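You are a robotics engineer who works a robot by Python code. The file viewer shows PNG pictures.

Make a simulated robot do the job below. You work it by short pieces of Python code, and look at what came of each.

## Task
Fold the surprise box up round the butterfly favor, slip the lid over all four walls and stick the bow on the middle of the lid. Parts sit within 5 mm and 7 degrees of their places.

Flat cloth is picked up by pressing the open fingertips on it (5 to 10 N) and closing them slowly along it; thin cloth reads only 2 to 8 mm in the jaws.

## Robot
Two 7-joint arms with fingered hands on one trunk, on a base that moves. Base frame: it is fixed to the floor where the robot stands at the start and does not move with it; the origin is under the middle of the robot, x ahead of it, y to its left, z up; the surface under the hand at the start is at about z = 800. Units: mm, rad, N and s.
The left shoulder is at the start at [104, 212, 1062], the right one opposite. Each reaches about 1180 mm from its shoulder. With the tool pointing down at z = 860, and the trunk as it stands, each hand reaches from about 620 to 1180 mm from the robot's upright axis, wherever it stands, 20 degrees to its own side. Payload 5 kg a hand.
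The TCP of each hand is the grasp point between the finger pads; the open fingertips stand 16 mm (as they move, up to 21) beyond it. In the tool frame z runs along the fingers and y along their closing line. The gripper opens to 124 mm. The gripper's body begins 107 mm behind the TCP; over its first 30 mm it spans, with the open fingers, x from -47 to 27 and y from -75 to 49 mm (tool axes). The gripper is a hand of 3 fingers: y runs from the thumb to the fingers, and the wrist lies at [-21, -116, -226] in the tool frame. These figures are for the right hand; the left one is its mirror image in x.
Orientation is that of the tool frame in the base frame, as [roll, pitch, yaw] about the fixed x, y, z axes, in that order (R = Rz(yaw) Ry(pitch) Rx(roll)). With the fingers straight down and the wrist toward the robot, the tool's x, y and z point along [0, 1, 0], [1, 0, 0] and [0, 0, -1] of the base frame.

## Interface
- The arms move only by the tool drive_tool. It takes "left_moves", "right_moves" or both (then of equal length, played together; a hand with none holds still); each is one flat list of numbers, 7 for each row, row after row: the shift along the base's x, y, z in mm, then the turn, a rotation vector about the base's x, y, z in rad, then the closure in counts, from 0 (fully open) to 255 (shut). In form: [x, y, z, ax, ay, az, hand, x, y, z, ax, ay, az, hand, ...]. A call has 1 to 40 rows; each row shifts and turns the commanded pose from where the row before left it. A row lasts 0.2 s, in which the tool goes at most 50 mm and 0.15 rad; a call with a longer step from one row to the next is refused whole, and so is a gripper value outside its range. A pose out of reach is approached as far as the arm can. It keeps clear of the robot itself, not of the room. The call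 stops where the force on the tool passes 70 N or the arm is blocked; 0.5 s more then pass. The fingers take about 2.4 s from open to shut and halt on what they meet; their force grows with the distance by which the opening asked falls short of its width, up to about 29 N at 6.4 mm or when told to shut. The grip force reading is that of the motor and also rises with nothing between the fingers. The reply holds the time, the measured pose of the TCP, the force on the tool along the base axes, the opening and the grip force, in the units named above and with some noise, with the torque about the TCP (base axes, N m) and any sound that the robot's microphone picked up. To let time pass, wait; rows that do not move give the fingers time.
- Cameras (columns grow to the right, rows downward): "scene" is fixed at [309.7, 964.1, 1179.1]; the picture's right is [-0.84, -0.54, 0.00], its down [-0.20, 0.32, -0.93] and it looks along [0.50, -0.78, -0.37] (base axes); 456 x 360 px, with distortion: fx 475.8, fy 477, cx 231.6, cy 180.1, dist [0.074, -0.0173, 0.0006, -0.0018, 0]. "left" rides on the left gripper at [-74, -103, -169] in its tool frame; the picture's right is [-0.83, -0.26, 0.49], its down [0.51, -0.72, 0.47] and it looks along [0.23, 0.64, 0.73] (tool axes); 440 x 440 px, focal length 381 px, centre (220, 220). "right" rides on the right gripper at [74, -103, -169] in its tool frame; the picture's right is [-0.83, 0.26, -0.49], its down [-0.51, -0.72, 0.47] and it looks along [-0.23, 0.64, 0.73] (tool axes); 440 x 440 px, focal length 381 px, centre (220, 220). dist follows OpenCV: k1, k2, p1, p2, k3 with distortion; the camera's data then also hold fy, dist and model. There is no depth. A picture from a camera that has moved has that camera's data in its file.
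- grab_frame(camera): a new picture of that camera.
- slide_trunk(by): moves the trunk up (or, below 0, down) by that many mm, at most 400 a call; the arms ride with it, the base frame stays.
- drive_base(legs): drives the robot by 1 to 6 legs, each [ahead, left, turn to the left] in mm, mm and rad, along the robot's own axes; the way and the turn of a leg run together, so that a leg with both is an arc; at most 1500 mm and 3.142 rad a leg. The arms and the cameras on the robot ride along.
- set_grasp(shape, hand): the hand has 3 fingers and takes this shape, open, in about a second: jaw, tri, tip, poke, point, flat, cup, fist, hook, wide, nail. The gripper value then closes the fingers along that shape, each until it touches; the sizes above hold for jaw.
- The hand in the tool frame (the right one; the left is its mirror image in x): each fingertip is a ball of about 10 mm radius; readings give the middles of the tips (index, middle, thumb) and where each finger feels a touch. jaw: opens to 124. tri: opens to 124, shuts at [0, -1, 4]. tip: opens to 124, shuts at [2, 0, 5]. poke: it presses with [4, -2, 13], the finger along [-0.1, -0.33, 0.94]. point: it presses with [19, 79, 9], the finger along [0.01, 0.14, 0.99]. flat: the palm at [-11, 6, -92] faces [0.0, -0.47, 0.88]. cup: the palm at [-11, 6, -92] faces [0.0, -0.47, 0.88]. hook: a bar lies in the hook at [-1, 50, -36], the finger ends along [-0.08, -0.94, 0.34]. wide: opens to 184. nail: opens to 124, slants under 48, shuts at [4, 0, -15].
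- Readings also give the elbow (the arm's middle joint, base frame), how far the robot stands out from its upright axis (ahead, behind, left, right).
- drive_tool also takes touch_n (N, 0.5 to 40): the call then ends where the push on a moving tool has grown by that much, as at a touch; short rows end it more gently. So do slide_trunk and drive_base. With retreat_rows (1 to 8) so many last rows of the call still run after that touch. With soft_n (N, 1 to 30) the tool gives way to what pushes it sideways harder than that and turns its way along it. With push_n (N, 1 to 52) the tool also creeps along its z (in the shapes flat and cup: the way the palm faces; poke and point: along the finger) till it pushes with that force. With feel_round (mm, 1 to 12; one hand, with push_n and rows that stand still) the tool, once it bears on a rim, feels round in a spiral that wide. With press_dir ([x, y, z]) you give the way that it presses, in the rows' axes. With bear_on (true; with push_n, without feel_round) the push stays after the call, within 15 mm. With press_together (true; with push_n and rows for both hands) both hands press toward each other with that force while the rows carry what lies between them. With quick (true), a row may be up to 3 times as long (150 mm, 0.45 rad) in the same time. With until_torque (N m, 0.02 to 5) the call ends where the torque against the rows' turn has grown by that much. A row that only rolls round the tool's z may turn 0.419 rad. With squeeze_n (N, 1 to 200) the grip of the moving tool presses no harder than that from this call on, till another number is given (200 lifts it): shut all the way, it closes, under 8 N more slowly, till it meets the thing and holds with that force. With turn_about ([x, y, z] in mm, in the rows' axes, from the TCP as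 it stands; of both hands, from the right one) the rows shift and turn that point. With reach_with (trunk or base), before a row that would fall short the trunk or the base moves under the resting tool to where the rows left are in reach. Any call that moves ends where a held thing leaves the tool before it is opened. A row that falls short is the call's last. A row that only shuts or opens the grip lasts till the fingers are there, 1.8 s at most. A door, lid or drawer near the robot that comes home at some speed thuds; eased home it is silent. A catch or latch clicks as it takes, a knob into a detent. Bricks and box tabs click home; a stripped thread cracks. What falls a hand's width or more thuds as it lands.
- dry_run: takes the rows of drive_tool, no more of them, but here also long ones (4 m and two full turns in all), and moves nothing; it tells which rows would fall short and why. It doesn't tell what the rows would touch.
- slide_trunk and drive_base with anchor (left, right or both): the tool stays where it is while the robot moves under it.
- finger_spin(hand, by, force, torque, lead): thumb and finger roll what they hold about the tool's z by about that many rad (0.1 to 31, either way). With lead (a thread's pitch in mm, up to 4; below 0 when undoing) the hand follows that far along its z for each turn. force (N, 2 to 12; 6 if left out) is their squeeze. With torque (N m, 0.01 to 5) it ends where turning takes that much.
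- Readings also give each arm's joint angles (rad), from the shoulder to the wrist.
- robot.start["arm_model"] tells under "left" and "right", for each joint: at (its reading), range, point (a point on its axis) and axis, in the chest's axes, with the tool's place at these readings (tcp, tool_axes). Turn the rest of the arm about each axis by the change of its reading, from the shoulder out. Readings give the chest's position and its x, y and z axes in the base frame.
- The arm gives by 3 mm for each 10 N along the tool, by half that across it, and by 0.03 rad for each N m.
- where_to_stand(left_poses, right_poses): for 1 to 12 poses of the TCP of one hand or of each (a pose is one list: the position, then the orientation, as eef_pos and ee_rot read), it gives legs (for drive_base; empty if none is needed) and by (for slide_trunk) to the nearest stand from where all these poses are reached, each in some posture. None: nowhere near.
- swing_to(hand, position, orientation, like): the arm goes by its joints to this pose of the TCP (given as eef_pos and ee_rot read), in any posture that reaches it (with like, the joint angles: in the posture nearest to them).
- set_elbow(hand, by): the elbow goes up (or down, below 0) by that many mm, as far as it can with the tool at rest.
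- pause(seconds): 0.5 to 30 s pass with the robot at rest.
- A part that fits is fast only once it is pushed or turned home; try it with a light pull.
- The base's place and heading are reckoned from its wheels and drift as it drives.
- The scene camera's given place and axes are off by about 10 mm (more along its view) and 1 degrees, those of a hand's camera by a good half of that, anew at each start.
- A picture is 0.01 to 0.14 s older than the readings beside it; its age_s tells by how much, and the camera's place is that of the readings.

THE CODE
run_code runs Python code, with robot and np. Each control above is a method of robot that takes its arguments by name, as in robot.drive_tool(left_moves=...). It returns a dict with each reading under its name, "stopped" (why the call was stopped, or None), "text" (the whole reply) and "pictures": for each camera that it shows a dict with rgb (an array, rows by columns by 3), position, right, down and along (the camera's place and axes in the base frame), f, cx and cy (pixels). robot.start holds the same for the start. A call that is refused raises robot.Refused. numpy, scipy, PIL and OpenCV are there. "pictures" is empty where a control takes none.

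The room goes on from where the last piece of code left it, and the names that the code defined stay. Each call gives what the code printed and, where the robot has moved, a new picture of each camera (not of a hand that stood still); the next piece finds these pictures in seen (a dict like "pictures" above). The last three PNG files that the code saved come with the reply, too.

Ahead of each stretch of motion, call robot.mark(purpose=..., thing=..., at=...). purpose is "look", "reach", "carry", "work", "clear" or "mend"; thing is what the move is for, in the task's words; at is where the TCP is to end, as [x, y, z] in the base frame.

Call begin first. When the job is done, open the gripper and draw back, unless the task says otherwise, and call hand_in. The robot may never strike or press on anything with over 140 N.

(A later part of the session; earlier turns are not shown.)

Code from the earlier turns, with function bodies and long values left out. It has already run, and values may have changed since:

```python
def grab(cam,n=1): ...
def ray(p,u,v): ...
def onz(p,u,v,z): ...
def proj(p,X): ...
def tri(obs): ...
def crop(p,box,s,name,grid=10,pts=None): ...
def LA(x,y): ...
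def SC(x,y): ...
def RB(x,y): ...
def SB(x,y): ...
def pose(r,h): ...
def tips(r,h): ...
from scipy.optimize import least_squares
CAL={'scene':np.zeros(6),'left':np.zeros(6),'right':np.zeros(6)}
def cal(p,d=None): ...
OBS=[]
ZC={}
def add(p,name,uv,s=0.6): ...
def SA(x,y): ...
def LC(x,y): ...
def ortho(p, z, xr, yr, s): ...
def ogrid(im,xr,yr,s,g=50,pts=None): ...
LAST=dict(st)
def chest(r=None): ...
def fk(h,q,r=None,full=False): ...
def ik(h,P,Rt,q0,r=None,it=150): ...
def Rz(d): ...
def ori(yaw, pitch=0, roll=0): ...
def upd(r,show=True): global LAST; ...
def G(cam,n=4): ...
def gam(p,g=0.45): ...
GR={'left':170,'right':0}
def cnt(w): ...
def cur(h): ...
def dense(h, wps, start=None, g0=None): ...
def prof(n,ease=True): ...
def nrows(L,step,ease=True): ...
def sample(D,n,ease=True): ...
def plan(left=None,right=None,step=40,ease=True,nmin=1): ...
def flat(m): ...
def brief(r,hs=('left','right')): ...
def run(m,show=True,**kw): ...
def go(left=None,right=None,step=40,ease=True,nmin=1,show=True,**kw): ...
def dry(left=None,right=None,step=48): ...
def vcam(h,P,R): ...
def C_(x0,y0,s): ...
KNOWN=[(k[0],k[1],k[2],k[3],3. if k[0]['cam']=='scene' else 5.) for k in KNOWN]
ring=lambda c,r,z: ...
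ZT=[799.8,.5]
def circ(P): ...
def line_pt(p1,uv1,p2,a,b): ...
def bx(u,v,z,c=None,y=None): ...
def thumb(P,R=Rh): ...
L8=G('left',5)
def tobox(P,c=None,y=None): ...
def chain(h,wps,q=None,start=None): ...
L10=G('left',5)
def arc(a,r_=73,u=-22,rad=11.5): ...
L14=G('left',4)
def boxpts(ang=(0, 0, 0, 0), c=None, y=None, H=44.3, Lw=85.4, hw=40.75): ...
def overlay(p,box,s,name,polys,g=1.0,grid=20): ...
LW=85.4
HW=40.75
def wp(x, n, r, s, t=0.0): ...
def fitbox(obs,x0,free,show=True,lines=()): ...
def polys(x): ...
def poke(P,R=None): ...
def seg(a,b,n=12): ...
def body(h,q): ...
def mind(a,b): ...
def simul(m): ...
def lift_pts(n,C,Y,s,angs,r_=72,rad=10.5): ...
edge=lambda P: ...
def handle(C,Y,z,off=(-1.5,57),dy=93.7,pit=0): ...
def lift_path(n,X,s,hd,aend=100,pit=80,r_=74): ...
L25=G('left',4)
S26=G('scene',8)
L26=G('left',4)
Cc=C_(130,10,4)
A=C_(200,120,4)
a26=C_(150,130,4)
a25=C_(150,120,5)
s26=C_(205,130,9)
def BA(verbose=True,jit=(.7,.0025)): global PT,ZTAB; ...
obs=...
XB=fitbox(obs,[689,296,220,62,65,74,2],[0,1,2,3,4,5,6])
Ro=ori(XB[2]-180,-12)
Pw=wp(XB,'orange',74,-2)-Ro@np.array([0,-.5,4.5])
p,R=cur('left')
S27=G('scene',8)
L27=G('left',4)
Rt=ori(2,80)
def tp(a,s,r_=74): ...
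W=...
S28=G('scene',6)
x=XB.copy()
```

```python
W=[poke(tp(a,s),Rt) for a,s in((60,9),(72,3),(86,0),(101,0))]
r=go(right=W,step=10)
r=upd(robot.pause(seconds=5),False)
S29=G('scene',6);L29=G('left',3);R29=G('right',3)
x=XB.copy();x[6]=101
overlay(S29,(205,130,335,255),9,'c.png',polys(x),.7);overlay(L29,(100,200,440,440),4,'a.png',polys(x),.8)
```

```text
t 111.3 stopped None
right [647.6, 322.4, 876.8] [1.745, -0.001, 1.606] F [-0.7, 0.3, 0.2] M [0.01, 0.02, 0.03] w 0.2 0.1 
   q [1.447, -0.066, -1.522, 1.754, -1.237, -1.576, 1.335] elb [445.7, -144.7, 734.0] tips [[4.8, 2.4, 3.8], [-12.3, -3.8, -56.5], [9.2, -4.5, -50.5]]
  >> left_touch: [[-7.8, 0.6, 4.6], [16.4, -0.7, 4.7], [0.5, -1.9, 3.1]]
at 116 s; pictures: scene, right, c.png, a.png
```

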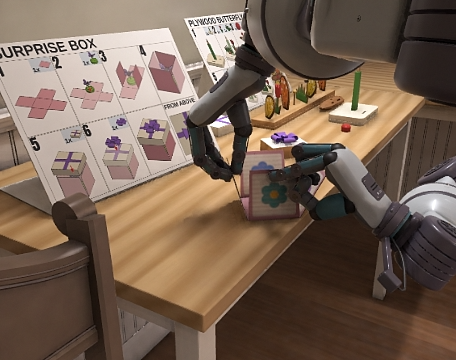

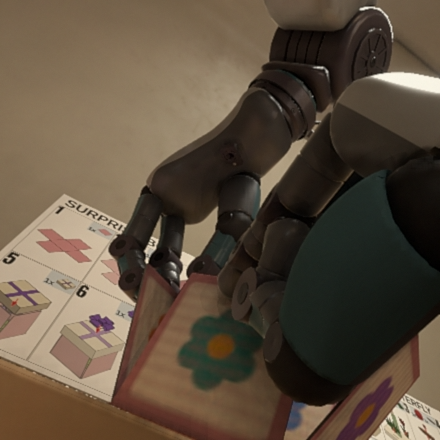

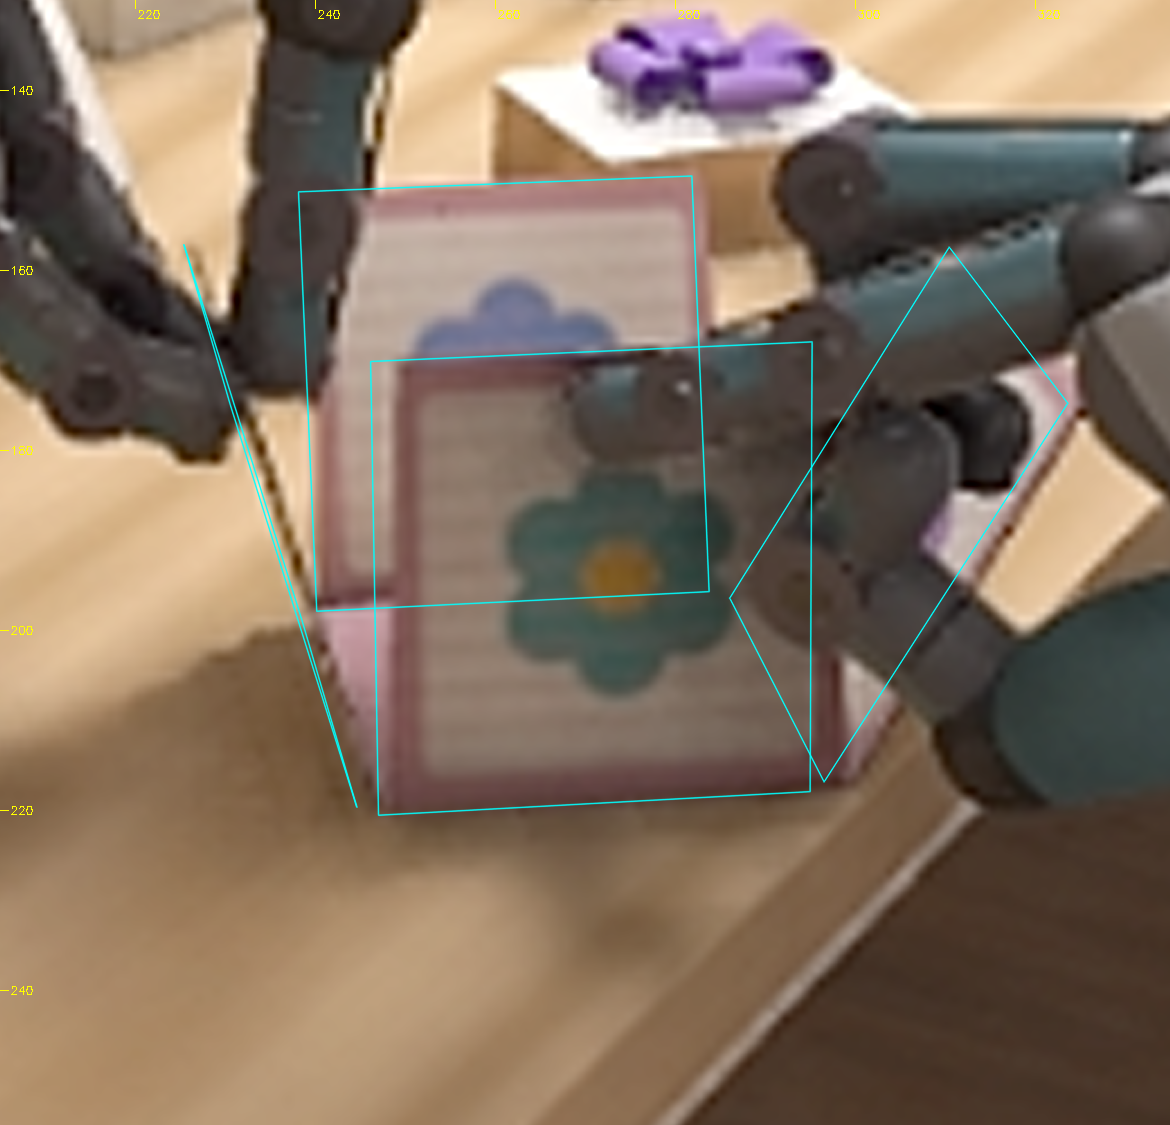

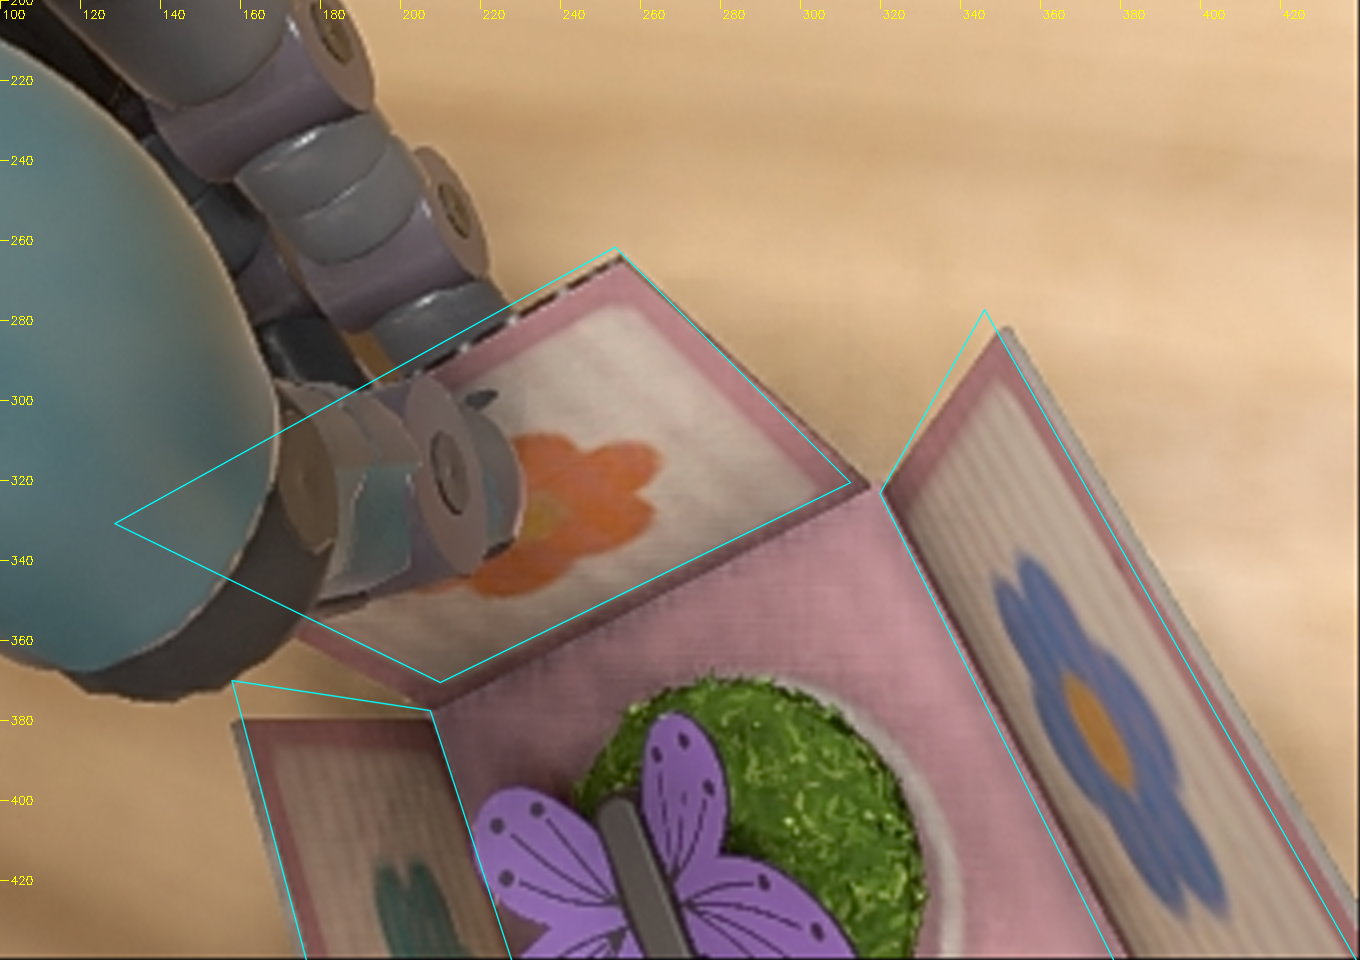

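```python
def shake(h,p):
    h=np.radians(h);p=np.radians(p);z=np.array([np.cos(h)*np.cos(p),np.sin(h)*np.cos(p),-np.sin(p)]);y=np.array([np.sin(h),-np.cos(h),0]);return np.stack([np.cross(y,z),y,z],1)
t0=tips(LAST,'right')[0]
for C,h in(([725,295,0],40),([725,280,0],48),([725,330,0],48)):
    C=np.array(C,float);Rs=shake(h,12);d=Rz(h)@[1,0,0.]
    WR=[poke(t0+[-50,35,0],ori(4,80)),poke([560,300,880],ori(15,80)),(C-140*d+[0,0,868],Rs),(C-8*d+[0,0,837],Rs)]
    print(C,h);chain('right',WR);dry(right=WR)
    WL=[(C+[0,0,930],ori(h)),([900,130,960],ori(20)),([1024,-45,890],ori(-6)),([1024,-45,820],ori(-6)),([1000,-20,950],ori(-6)),(C+[0,0,950],ori(h)),(C+[0,0,880],ori(h))]
    chain('left',WL);dry(left=WL)
```

```text
[725. 295.   0.] 40
   [595. 358. 878.] [ 1.42 -0.14 -1.57  1.76 -1.27 -1.61  1.29] 0.0 0.0 [ 430. -110.  727.  355.  320.  803.]
   [554. 294. 880.] [ 1.43  0.07 -1.63  2.04 -1.23 -1.52  1.32] 0.0 0.0 [ 441. -209.  723.  326.  211.  805.]
   [618. 205. 868.] [ 1.07  0.05 -1.13  2.21 -0.81 -1.56  2.3 ] 0.0 0.0 [ 313. -203.  632.  371.  149.  894.]
   [719. 290. 837.] [ 1.17 -0.08 -1.09  1.85 -0.77 -1.41  2.42] 0.0 0.0 [ 356. -143.  661.  472.  234.  863.]
every row is in reach
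right fingertips at the last pose, as now bent (base frame): [[724.0, 292.0, 839.0], [673.0, 256.0, 834.0], [681.0, 263.0, 855.0]]
   [725. 295. 930.] [ 2.68  1.   -1.91  2.08  1.17 -1.61  1.74] 0.0 0.0 [ 365.  597. 1179.  623.  237. 1156.]
   [900 130 960] [ 2.58  0.59 -1.84  1.58  1.23 -1.36  1.38] 0.0 0.0 [ 497.  448. 1202.  784.  110. 1186.]
   [1024  -45  890] [ 2.38  0.21 -1.77  1.02  1.33 -1.04  0.82] 0.0 0.0 [ 574.  276. 1132.  911.  -12. 1115.]
   [1024  -45  820] [ 2.31  0.21 -1.8   1.02  1.28 -0.97  0.87] 0.0 0.0 [ 578.  276. 1098.  911.  -12. 1046.]
   [1000  -20  950] [ 2.46  0.29 -1.75  1.13  1.36 -1.1   0.83] 0.0 0.0 [ 561.  313. 1167.  887.   13. 1176.]
   [725. 295. 950.] [ 2.71  1.   -1.91  2.07  1.2  -1.62  1.72] 0.0 0.0 [ 362.  595. 1189.  623.  237. 1176.]
   [725. 295. 880.] [ 2.63  1.   -1.96  2.1   1.1  -1.56  1.79] 0.0 0.0 [ 371.  597. 1163.  623.  237. 1106.]
every row is in reach
left fingertips at the last pose, as now bent (base frame): [[734.0, 292.0, 875.0], [719.0, 311.0, 877.0], [716.0, 287.0, 878.0]]
[725. 280.   0.] 48
   [595. 358. 878.] [ 1.42 -0.14 -1.57  1.76 -1.27 -1.61  1.29] 0.0 0.0 [ 430. -110.  727.  355.  320.  803.]
   [554. 294. 880.] [ 1.43  0.07 -1.63  2.04 -1.23 -1.52  1.32] 0.0 0.0 [ 441. -209.  723.  326.  211.  805.]
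   [631. 176. 868.] [ 1.1   0.19 -1.07  2.28 -0.61 -1.44  2.3 ] 0.0 0.0 [ 327. -272.  643.  395.   86.  894.]
   [720. 274. 837.] [ 1.2   0.03 -1.07  1.93 -0.62 -1.3   2.39] 0.0 0.0 [ 367. -194.  663.  483.  184.  863.]
every row is in reach
right fingertips at the last pose, as now bent (base frame): [[724.0, 277.0, 838.0], [678.0, 234.0, 834.0], [685.0, 242.0, 855.0]]
   [725. 280. 930.] [ 2.68  0.94 -1.91  2.06  1.21 -1.69  1.9 ] 0.0 0.0 [ 388.  577. 1189.  632.  208. 1156.]
   [900 130 960] [ 2.58  0.59 -1.84  1.58  1.23 -1.36  1.38] 0.0 0.0 [ 497.  448. 1202.  784.  110. 1186.]
   [1024  -45  890] [ 2.38  0.21 -1.77  1.02  1.33 -1.04  0.82] 0.0 0.0 [ 574.  276. 1132.  911.  -12. 1115.]
   [1024  -45  820] [ 2.31  0.21 -1.8   1.02  1.28 -0.97  0.87] 0.0 0.0 [ 578.  276. 1098.  911.  -12. 1046.]
   [1000  -20  950] [ 2.46  0.29 -1.75  1.13  1.36 -1.1   0.83] 0.0 0.0 [ 561.  313. 1166.  887.   13. 1176.]
   [725. 280. 950.] [ 2.71  0.93 -1.91  2.05  1.24 -1.7   1.88] 0.0 0.0 [ 385.  575. 1200.  632.  208. 1176.]
   [725. 280. 880.] [ 2.63  0.94 -1.97  2.08  1.15 -1.64  1.95] 0.0 0.0 [ 395.  576. 1173.  632.  208. 1106.]
every row is in reach
left fingertips at the last pose, as now bent (base frame): [[735.0, 278.0, 875.0], [717.0, 295.0, 877.0], [717.0, 271.0, 878.0]]
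[725. 330.   0.] 48
   [595. 358. 878.] [ 1.42 -0.14 -1.57  1.76 -1.27 -1.61  1.29] 0.0 0.0 [ 430. -110.  727.  355.  320.  803.]
   [554. 294. 880.] [ 1.43  0.07 -1.63  2.04 -1.23 -1.52  1.32] 0.0 0.0 [ 441. -209.  723.  326.  211.  805.]
   [631. 226. 868.] [ 1.1   0.08 -1.1   2.19 -0.67 -1.44  2.28] 0.0 0.0 [ 328. -220.  639.  395.  136.  894.]
   [720. 324. 837.] [ 1.2  -0.07 -1.09  1.83 -0.67 -1.29  2.4 ] 0.0 0.0 [ 366. -145.  667.  483.  234.  863.]
every row is in reach
right fingertips at the last pose, as now bent (base frame): [[724.0, 327.0, 838.0], [678.0, 284.0, 834.0], [685.0, 292.0, 855.0]]
   [725. 330. 930.] [ 2.69  1.03 -1.93  2.06  1.17 -1.66  1.8 ] 0.0 0.0 [ 355.  604. 1176.  632.  258. 1156.]
   [900 130 960] [ 2.58  0.59 -1.84  1.58  1.23 -1.36  1.38] 0.0 0.0 [ 497.  448. 1201.  784.  110. 1186.]
   [1024  -45  890] [ 2.38  0.21 -1.77  1.02  1.33 -1.04  0.82] 0.0 0.0 [ 574.  276. 1131.  911.  -12. 1115.]
   [1024  -45  820] [ 2.31  0.21 -1.8   1.02  1.28 -0.97  0.87] 0.0 0.0 [ 578.  276. 1098.  911.  -12. 1046.]
   [1000  -20  950] [ 2.46  0.29 -1.75  1.13  1.36 -1.1   0.83] 0.0 0.0 [ 561.  313. 1166.  887.   13. 1176.]
   [725. 330. 950.] [ 2.72  1.02 -1.93  2.05  1.2  -1.68  1.79] 0.0 0.0 [ 353.  603. 1186.  632.  258. 1176.]
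   [725. 330. 880.] [ 2.64  1.03 -1.98  2.07  1.11 -1.61  1.86] 0.0 0.0 [ 361.  604. 1161.  632.  258. 1106.]
every row is in reach
left fingertips at the last pose, as now bent (base frame): [[734.0, 328.0, 876.0], [717.0, 345.0, 877.0], [717.0, 321.0, 878.0]]
at 116 s; pictures: scene
```

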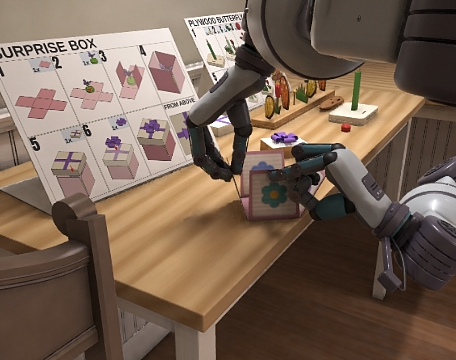

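```python
C3=np.array([725,295,0.]);HS=40;Rs=shake(HS,12);dd=Rz(HS)@[1,0,0.]
robot.mark(purpose='clear',thing='surprise box wall',at=[float(v) for v in C3-150*dd+[0,0,870]])
r=go(right=[poke(t0+[-22,22,-1],Rt),poke(t0+[-58,36,0],ori(4,80))],step=14)
p,R=cur('left');sh=np.r_[C3[:2]-np.array([679.5,292]),0]
WL=[(p+sh*.5+[0,0,1.5],R),(p+sh+[0,0,.5],R)]
WR=[poke([550,300,882],ori(15,80)),(C3-150*dd+[0,0,870],Rs)]
m=plan(WL,WR,step=40);simul(m)
robot.mark(purpose='carry',thing='surprise box',at=[float(v) for v in WL[-1][0]])
r=run(m)
S30=G('scene',8);L30=G('left',4);R30=G('right',4)
x=XB.copy();x[:2]=C3[:2];x[6]=73
overlay(S30,(190,120,320,245),9,'c.png',polys(x),.7);overlay(L30,(100,200,440,440),4,'a.png',polys(x),.8);overlay(R30,(60,140,300,400),4.5,'b.png',polys(x),.8)
```

```text
t 118.1 stopped None
right [586.8, 358.0, 877.3] [1.745, -0.001, 1.637] F [-0.7, -0.5, -0.5] M [0.02, 0.04, -0.01] w 0.2 0.0 
   q [1.412, -0.143, -1.581, 1.761, -1.279, -1.62, 1.285] elb [427.0, -108.1, 725.5] tips [[4.8, 2.4, 3.8], [-12.3, -3.8, -56.5], [9.2, -4.5, -50.5]]
  >> left_touch: [[-7.8, 0.0, 3.6], [15.8, -0.3, 4.4], [0.8, -2.0, 3.9]]
rows 18 chair [228, 227, 227, 226, 225, 224, 223, 223, 222, 221, 220, 220, 219, 218, 217, 217, 216, 216]
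arms [118, 132, 154, 165, 174, 184, 193, 202, 208, 213, 218, 222, 226, 229, 226, 221, 218, 217]
table L 121 R [119, 116, 112, 119, 129, 139, 150, 153, 149, 143, 136, 128, 119, 108, 96, 82, 74, 71]
t 122.1 stopped None
left [778.4, 337.1, 877.6] [-2.933, 0.004, 2.26] F [0.1, -0.2, 0.8] M [0.0, 0.0, -0.01] w 0.2 6.0 
   q [2.569, 1.004, -1.904, 1.826, 1.302, -1.454, 1.517] elb [376.1, 596.7, 1148.2] tips [[-7.8, 6.5, 4.6], [16.5, 8.1, 4.0], [-0.7, -9.6, 3.5]]
right [610.3, 200.8, 868.6] [3.135, -1.359, 0.707] F [0.1, 0.3, -0.1] M [0.01, 0.01, -0.04] w 0.2 0.1 
   q [1.061, 0.061, -1.138, 2.227, -0.815, -1.571, 2.293] elb [310.8, -205.3, 631.1] tips [[4.8, 2.4, 3.8], [-12.3, -3.8, -56.5], [9.2, -4.5, -50.5]]
  >> left_touch: [[-7.5, 0.0, 4.4], [16.3, 0.2, 3.4], [0.1, -2.2, 4.2]]
at 122 s; pictures: scene, right, left, c.png, a.png, b.png
```

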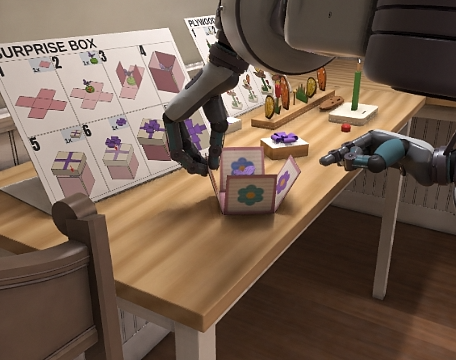

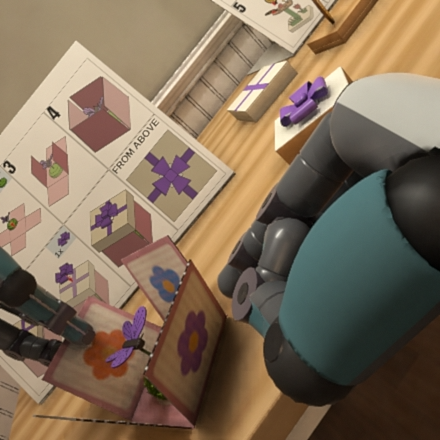

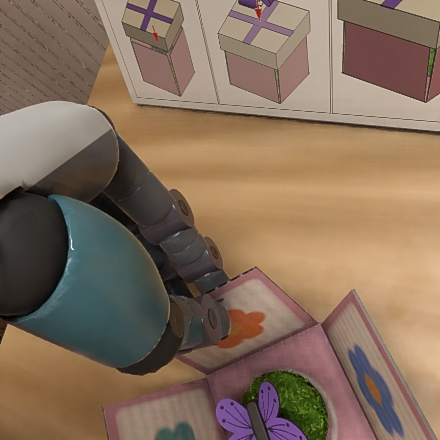

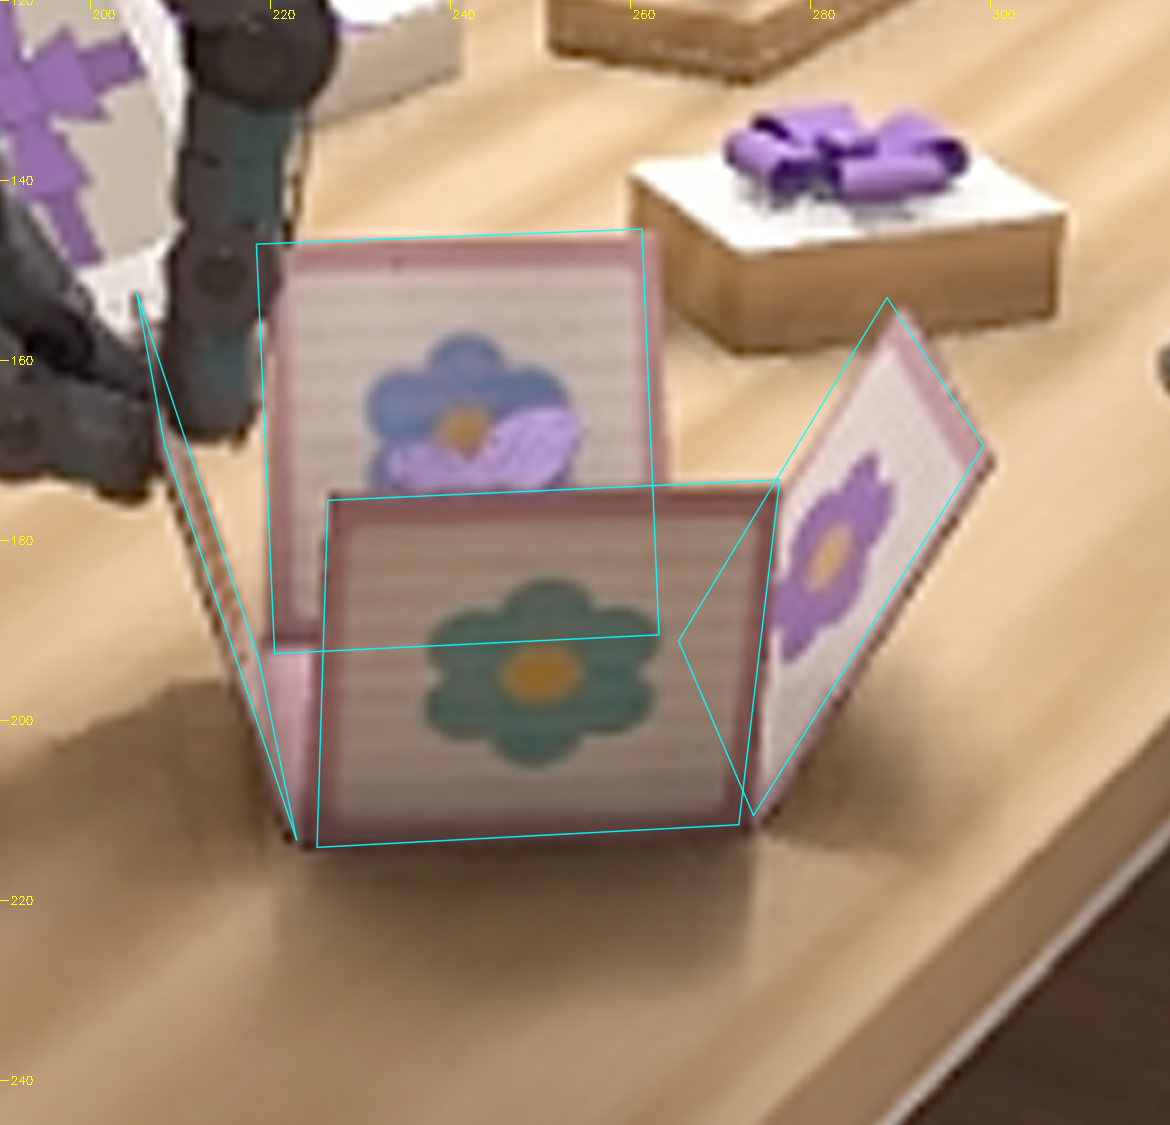

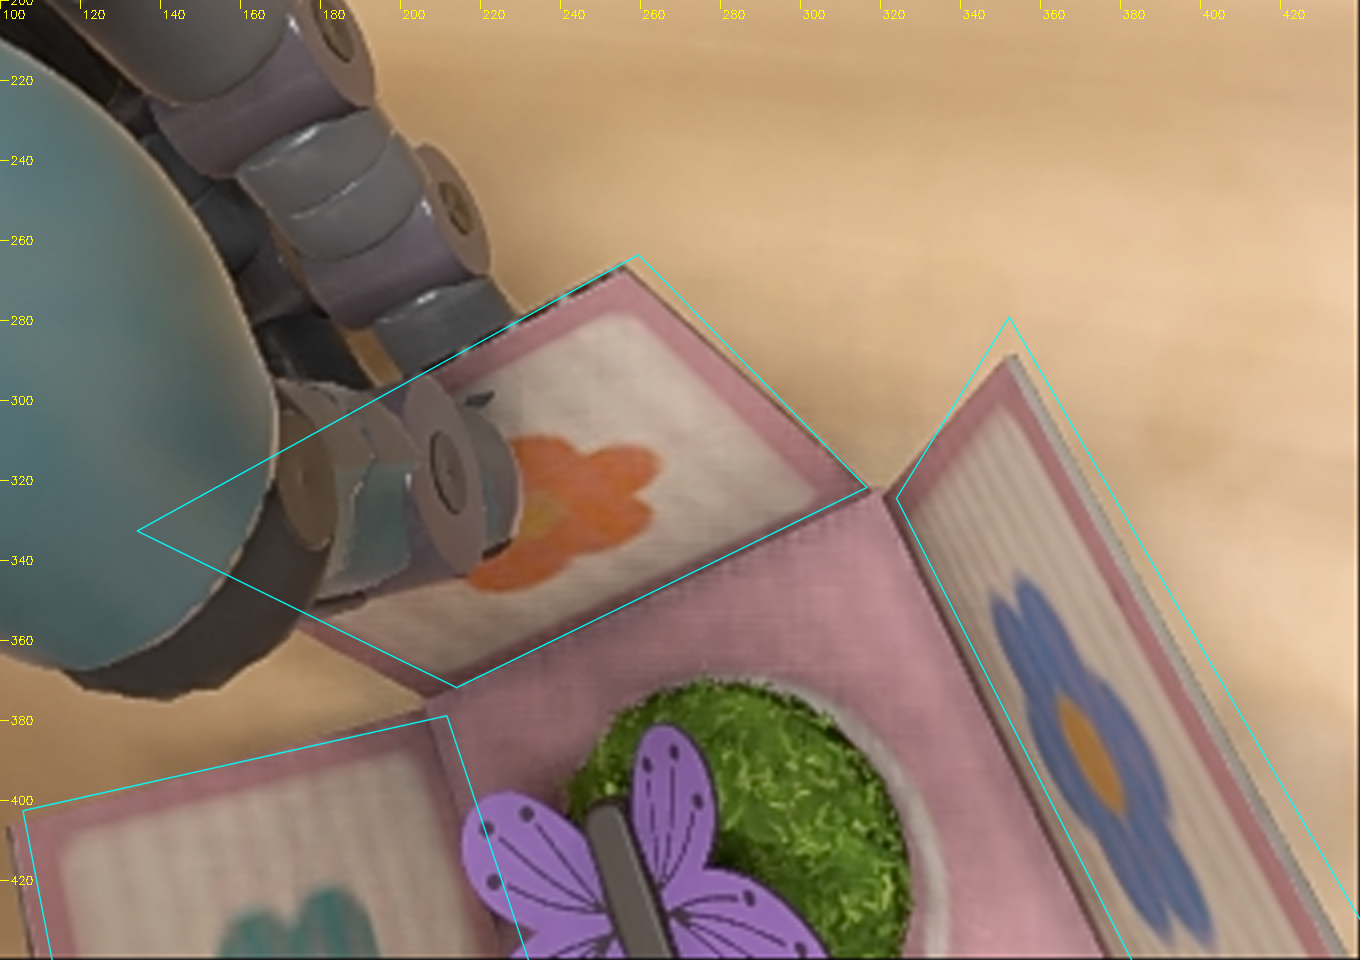

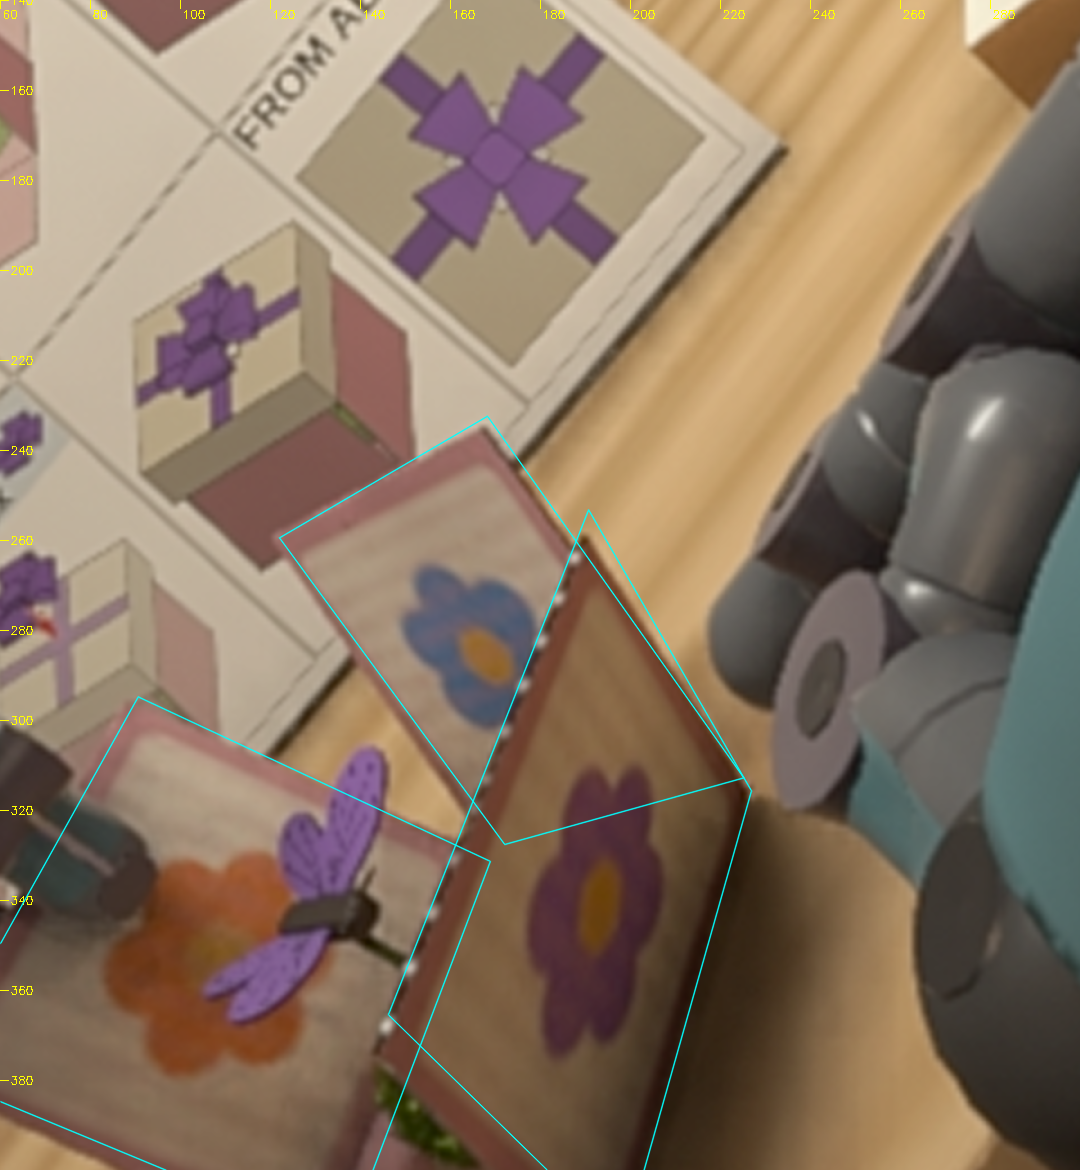

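```python
p,R=cur('left');XB[:3]=[724.5,295.5,219.5];XB[3:7]=[60,67.5,73,74]
robot.mark(purpose='reach',thing='surprise box wall',at=[float(v) for v in bx(9,0,850,XB,XB[2])])
r=run({'left_moves':[[0,0,0,0,0,0,cnt(18)]]},show=False)
r=go(left=[(p-R@[0,0,28],R,cnt(24)),(bx(9,0,915,XB,XB[2]),ori(39.5),cnt(40))],step=24)
r=upd(robot.set_grasp(shape='wide',hand='left'),False);GR['left']=0
r=upd(robot.set_grasp(shape='wide',hand='right'),False);GR['right']=0;brief(r)
S31=G('scene',8);L31=G('left',5);R31=G('right',4)
overlay(L31,(140,140,380,400),5,'a.png',polys(XB),.8);overlay(S31,(150,60,400,245),5.5,'c.png',polys(XB),.7)
```

```text
t 125.6 stopped None
left [719.2, 289.1, 913.9] [-3.141, 0.0, 2.259] F [-0.1, 0.3, 0.7] M [0.01, -0.01, 0.0] w 38.1 0.1 
   q [2.651, 1.004, -1.918, 2.108, 1.141, -1.597, 1.768] elb [367.4, 595.8, 1178.0] tips [[-10.2, 29.2, 4.6], [15.7, 29.0, 4.9], [-1.0, -29.9, 3.9]]
t 127.5 stopped None
left [719.1, 288.8, 914.1] [-3.14, 0.0, 2.259] F [0.3, -0.6, 0.2] M [0.0, -0.04, 0.02] w 183.5 0.0 
   q [2.651, 1.004, -1.918, 2.108, 1.143, -1.597, 1.766] elb [367.4, 595.8, 1178.0] tips [[-8.5, 100.9, -20.3], [14.4, 102.2, -17.8], [-0.1, -103.3, -18.8]]
right [609.9, 200.7, 868.4] [3.127, -1.359, 0.715] F [-0.8, -0.5, 0.2] M [-0.03, 0.03, -0.01] w 172.5 0.0 
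   q [1.065, 0.066, -1.145, 2.225, -0.815, -1.573, 2.302] elb [308.5, -208.6, 635.0] tips [[7.8, 96.9, -14.9], [-15.8, 97.0, -15.3], [-1.1, -96.3, -11.2]]
at 128 s; pictures: scene, right, left, a.png, c.png
```

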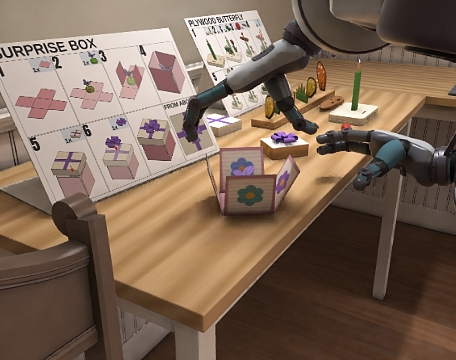

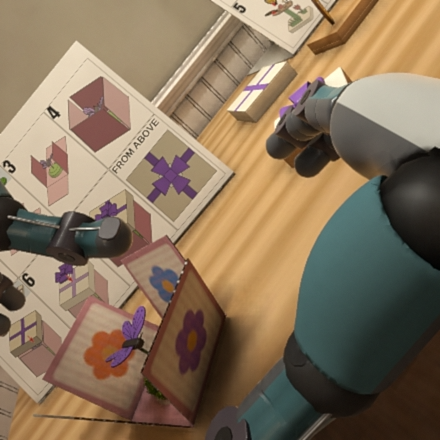

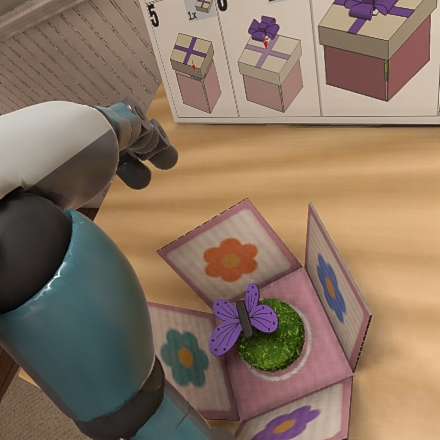

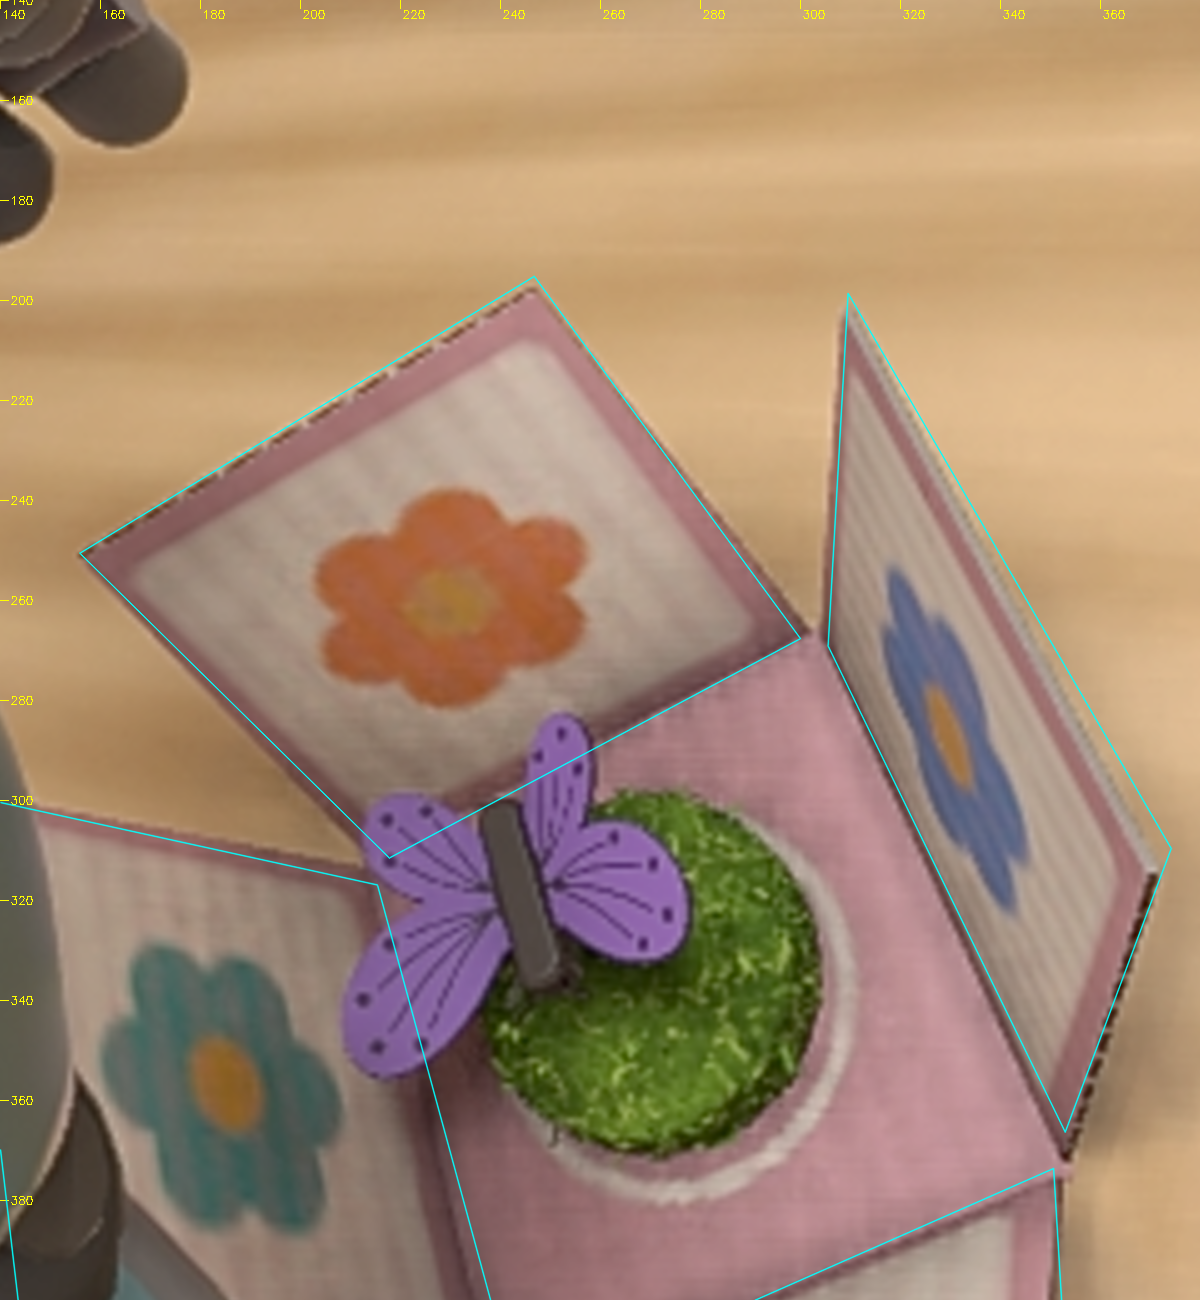

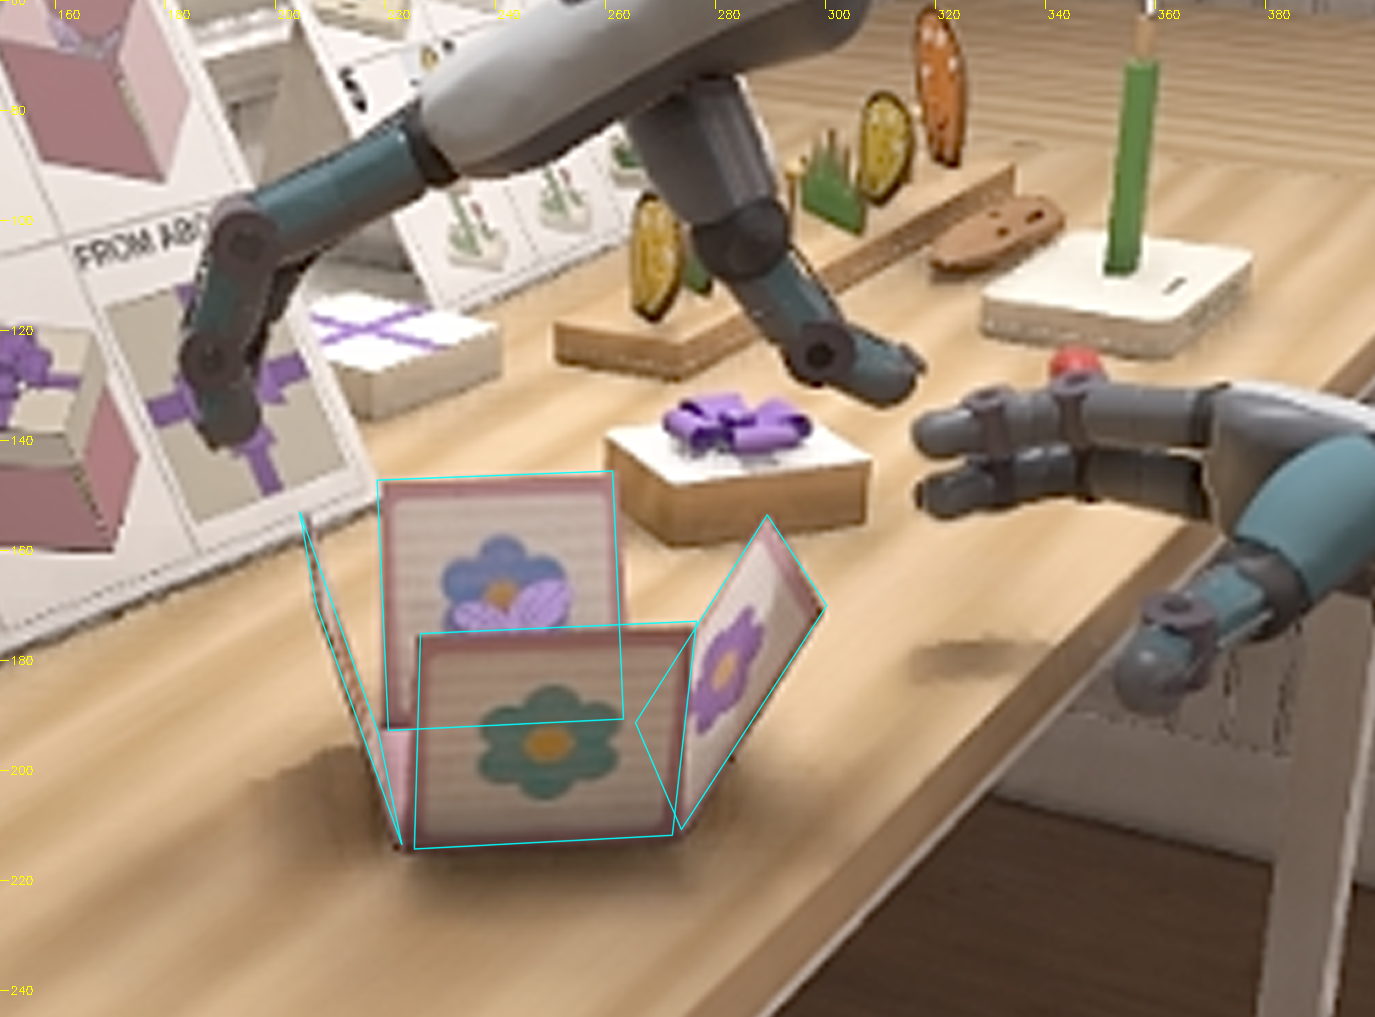

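```python
A=C_(140,140,5);Lc=cal(L31)
crop(L31,(200,270,325,390),10,'a.png',10)
crop(R31,(25,225,240,435),6,'b.png',10)
rp=[onz(Lc,*A(*q),801.4) for q in[(790,858),(832,920),(848,990),(828,1085),(770,1160),(680,1194),(600,1178),(545,1135)]]
rc,rr_=circ(rp);print('ring',rc,rr_)
mp=[onz(Lc,*A(*q),802) for q in[(800,890),(821,975),(803,1050),(760,1110),(700,1148),(650,1155)]]
mc=least_squares(lambda c:np.linalg.norm(np.array(mp)[:,:2]-c,axis=1)-26.0,rc).x;print('moss',mc,(mc-rc)@Rz(XB[2])[:2,:2],circ(mp))
```

```text
ring [723.3  296.34] 28.41491005177854
moss [725.78 298.74] [-3.44 -0.27] (array([725.93, 299.23]), np.float64(26.416956627669393))
at 128 s; pictures: a.png, b.png
```

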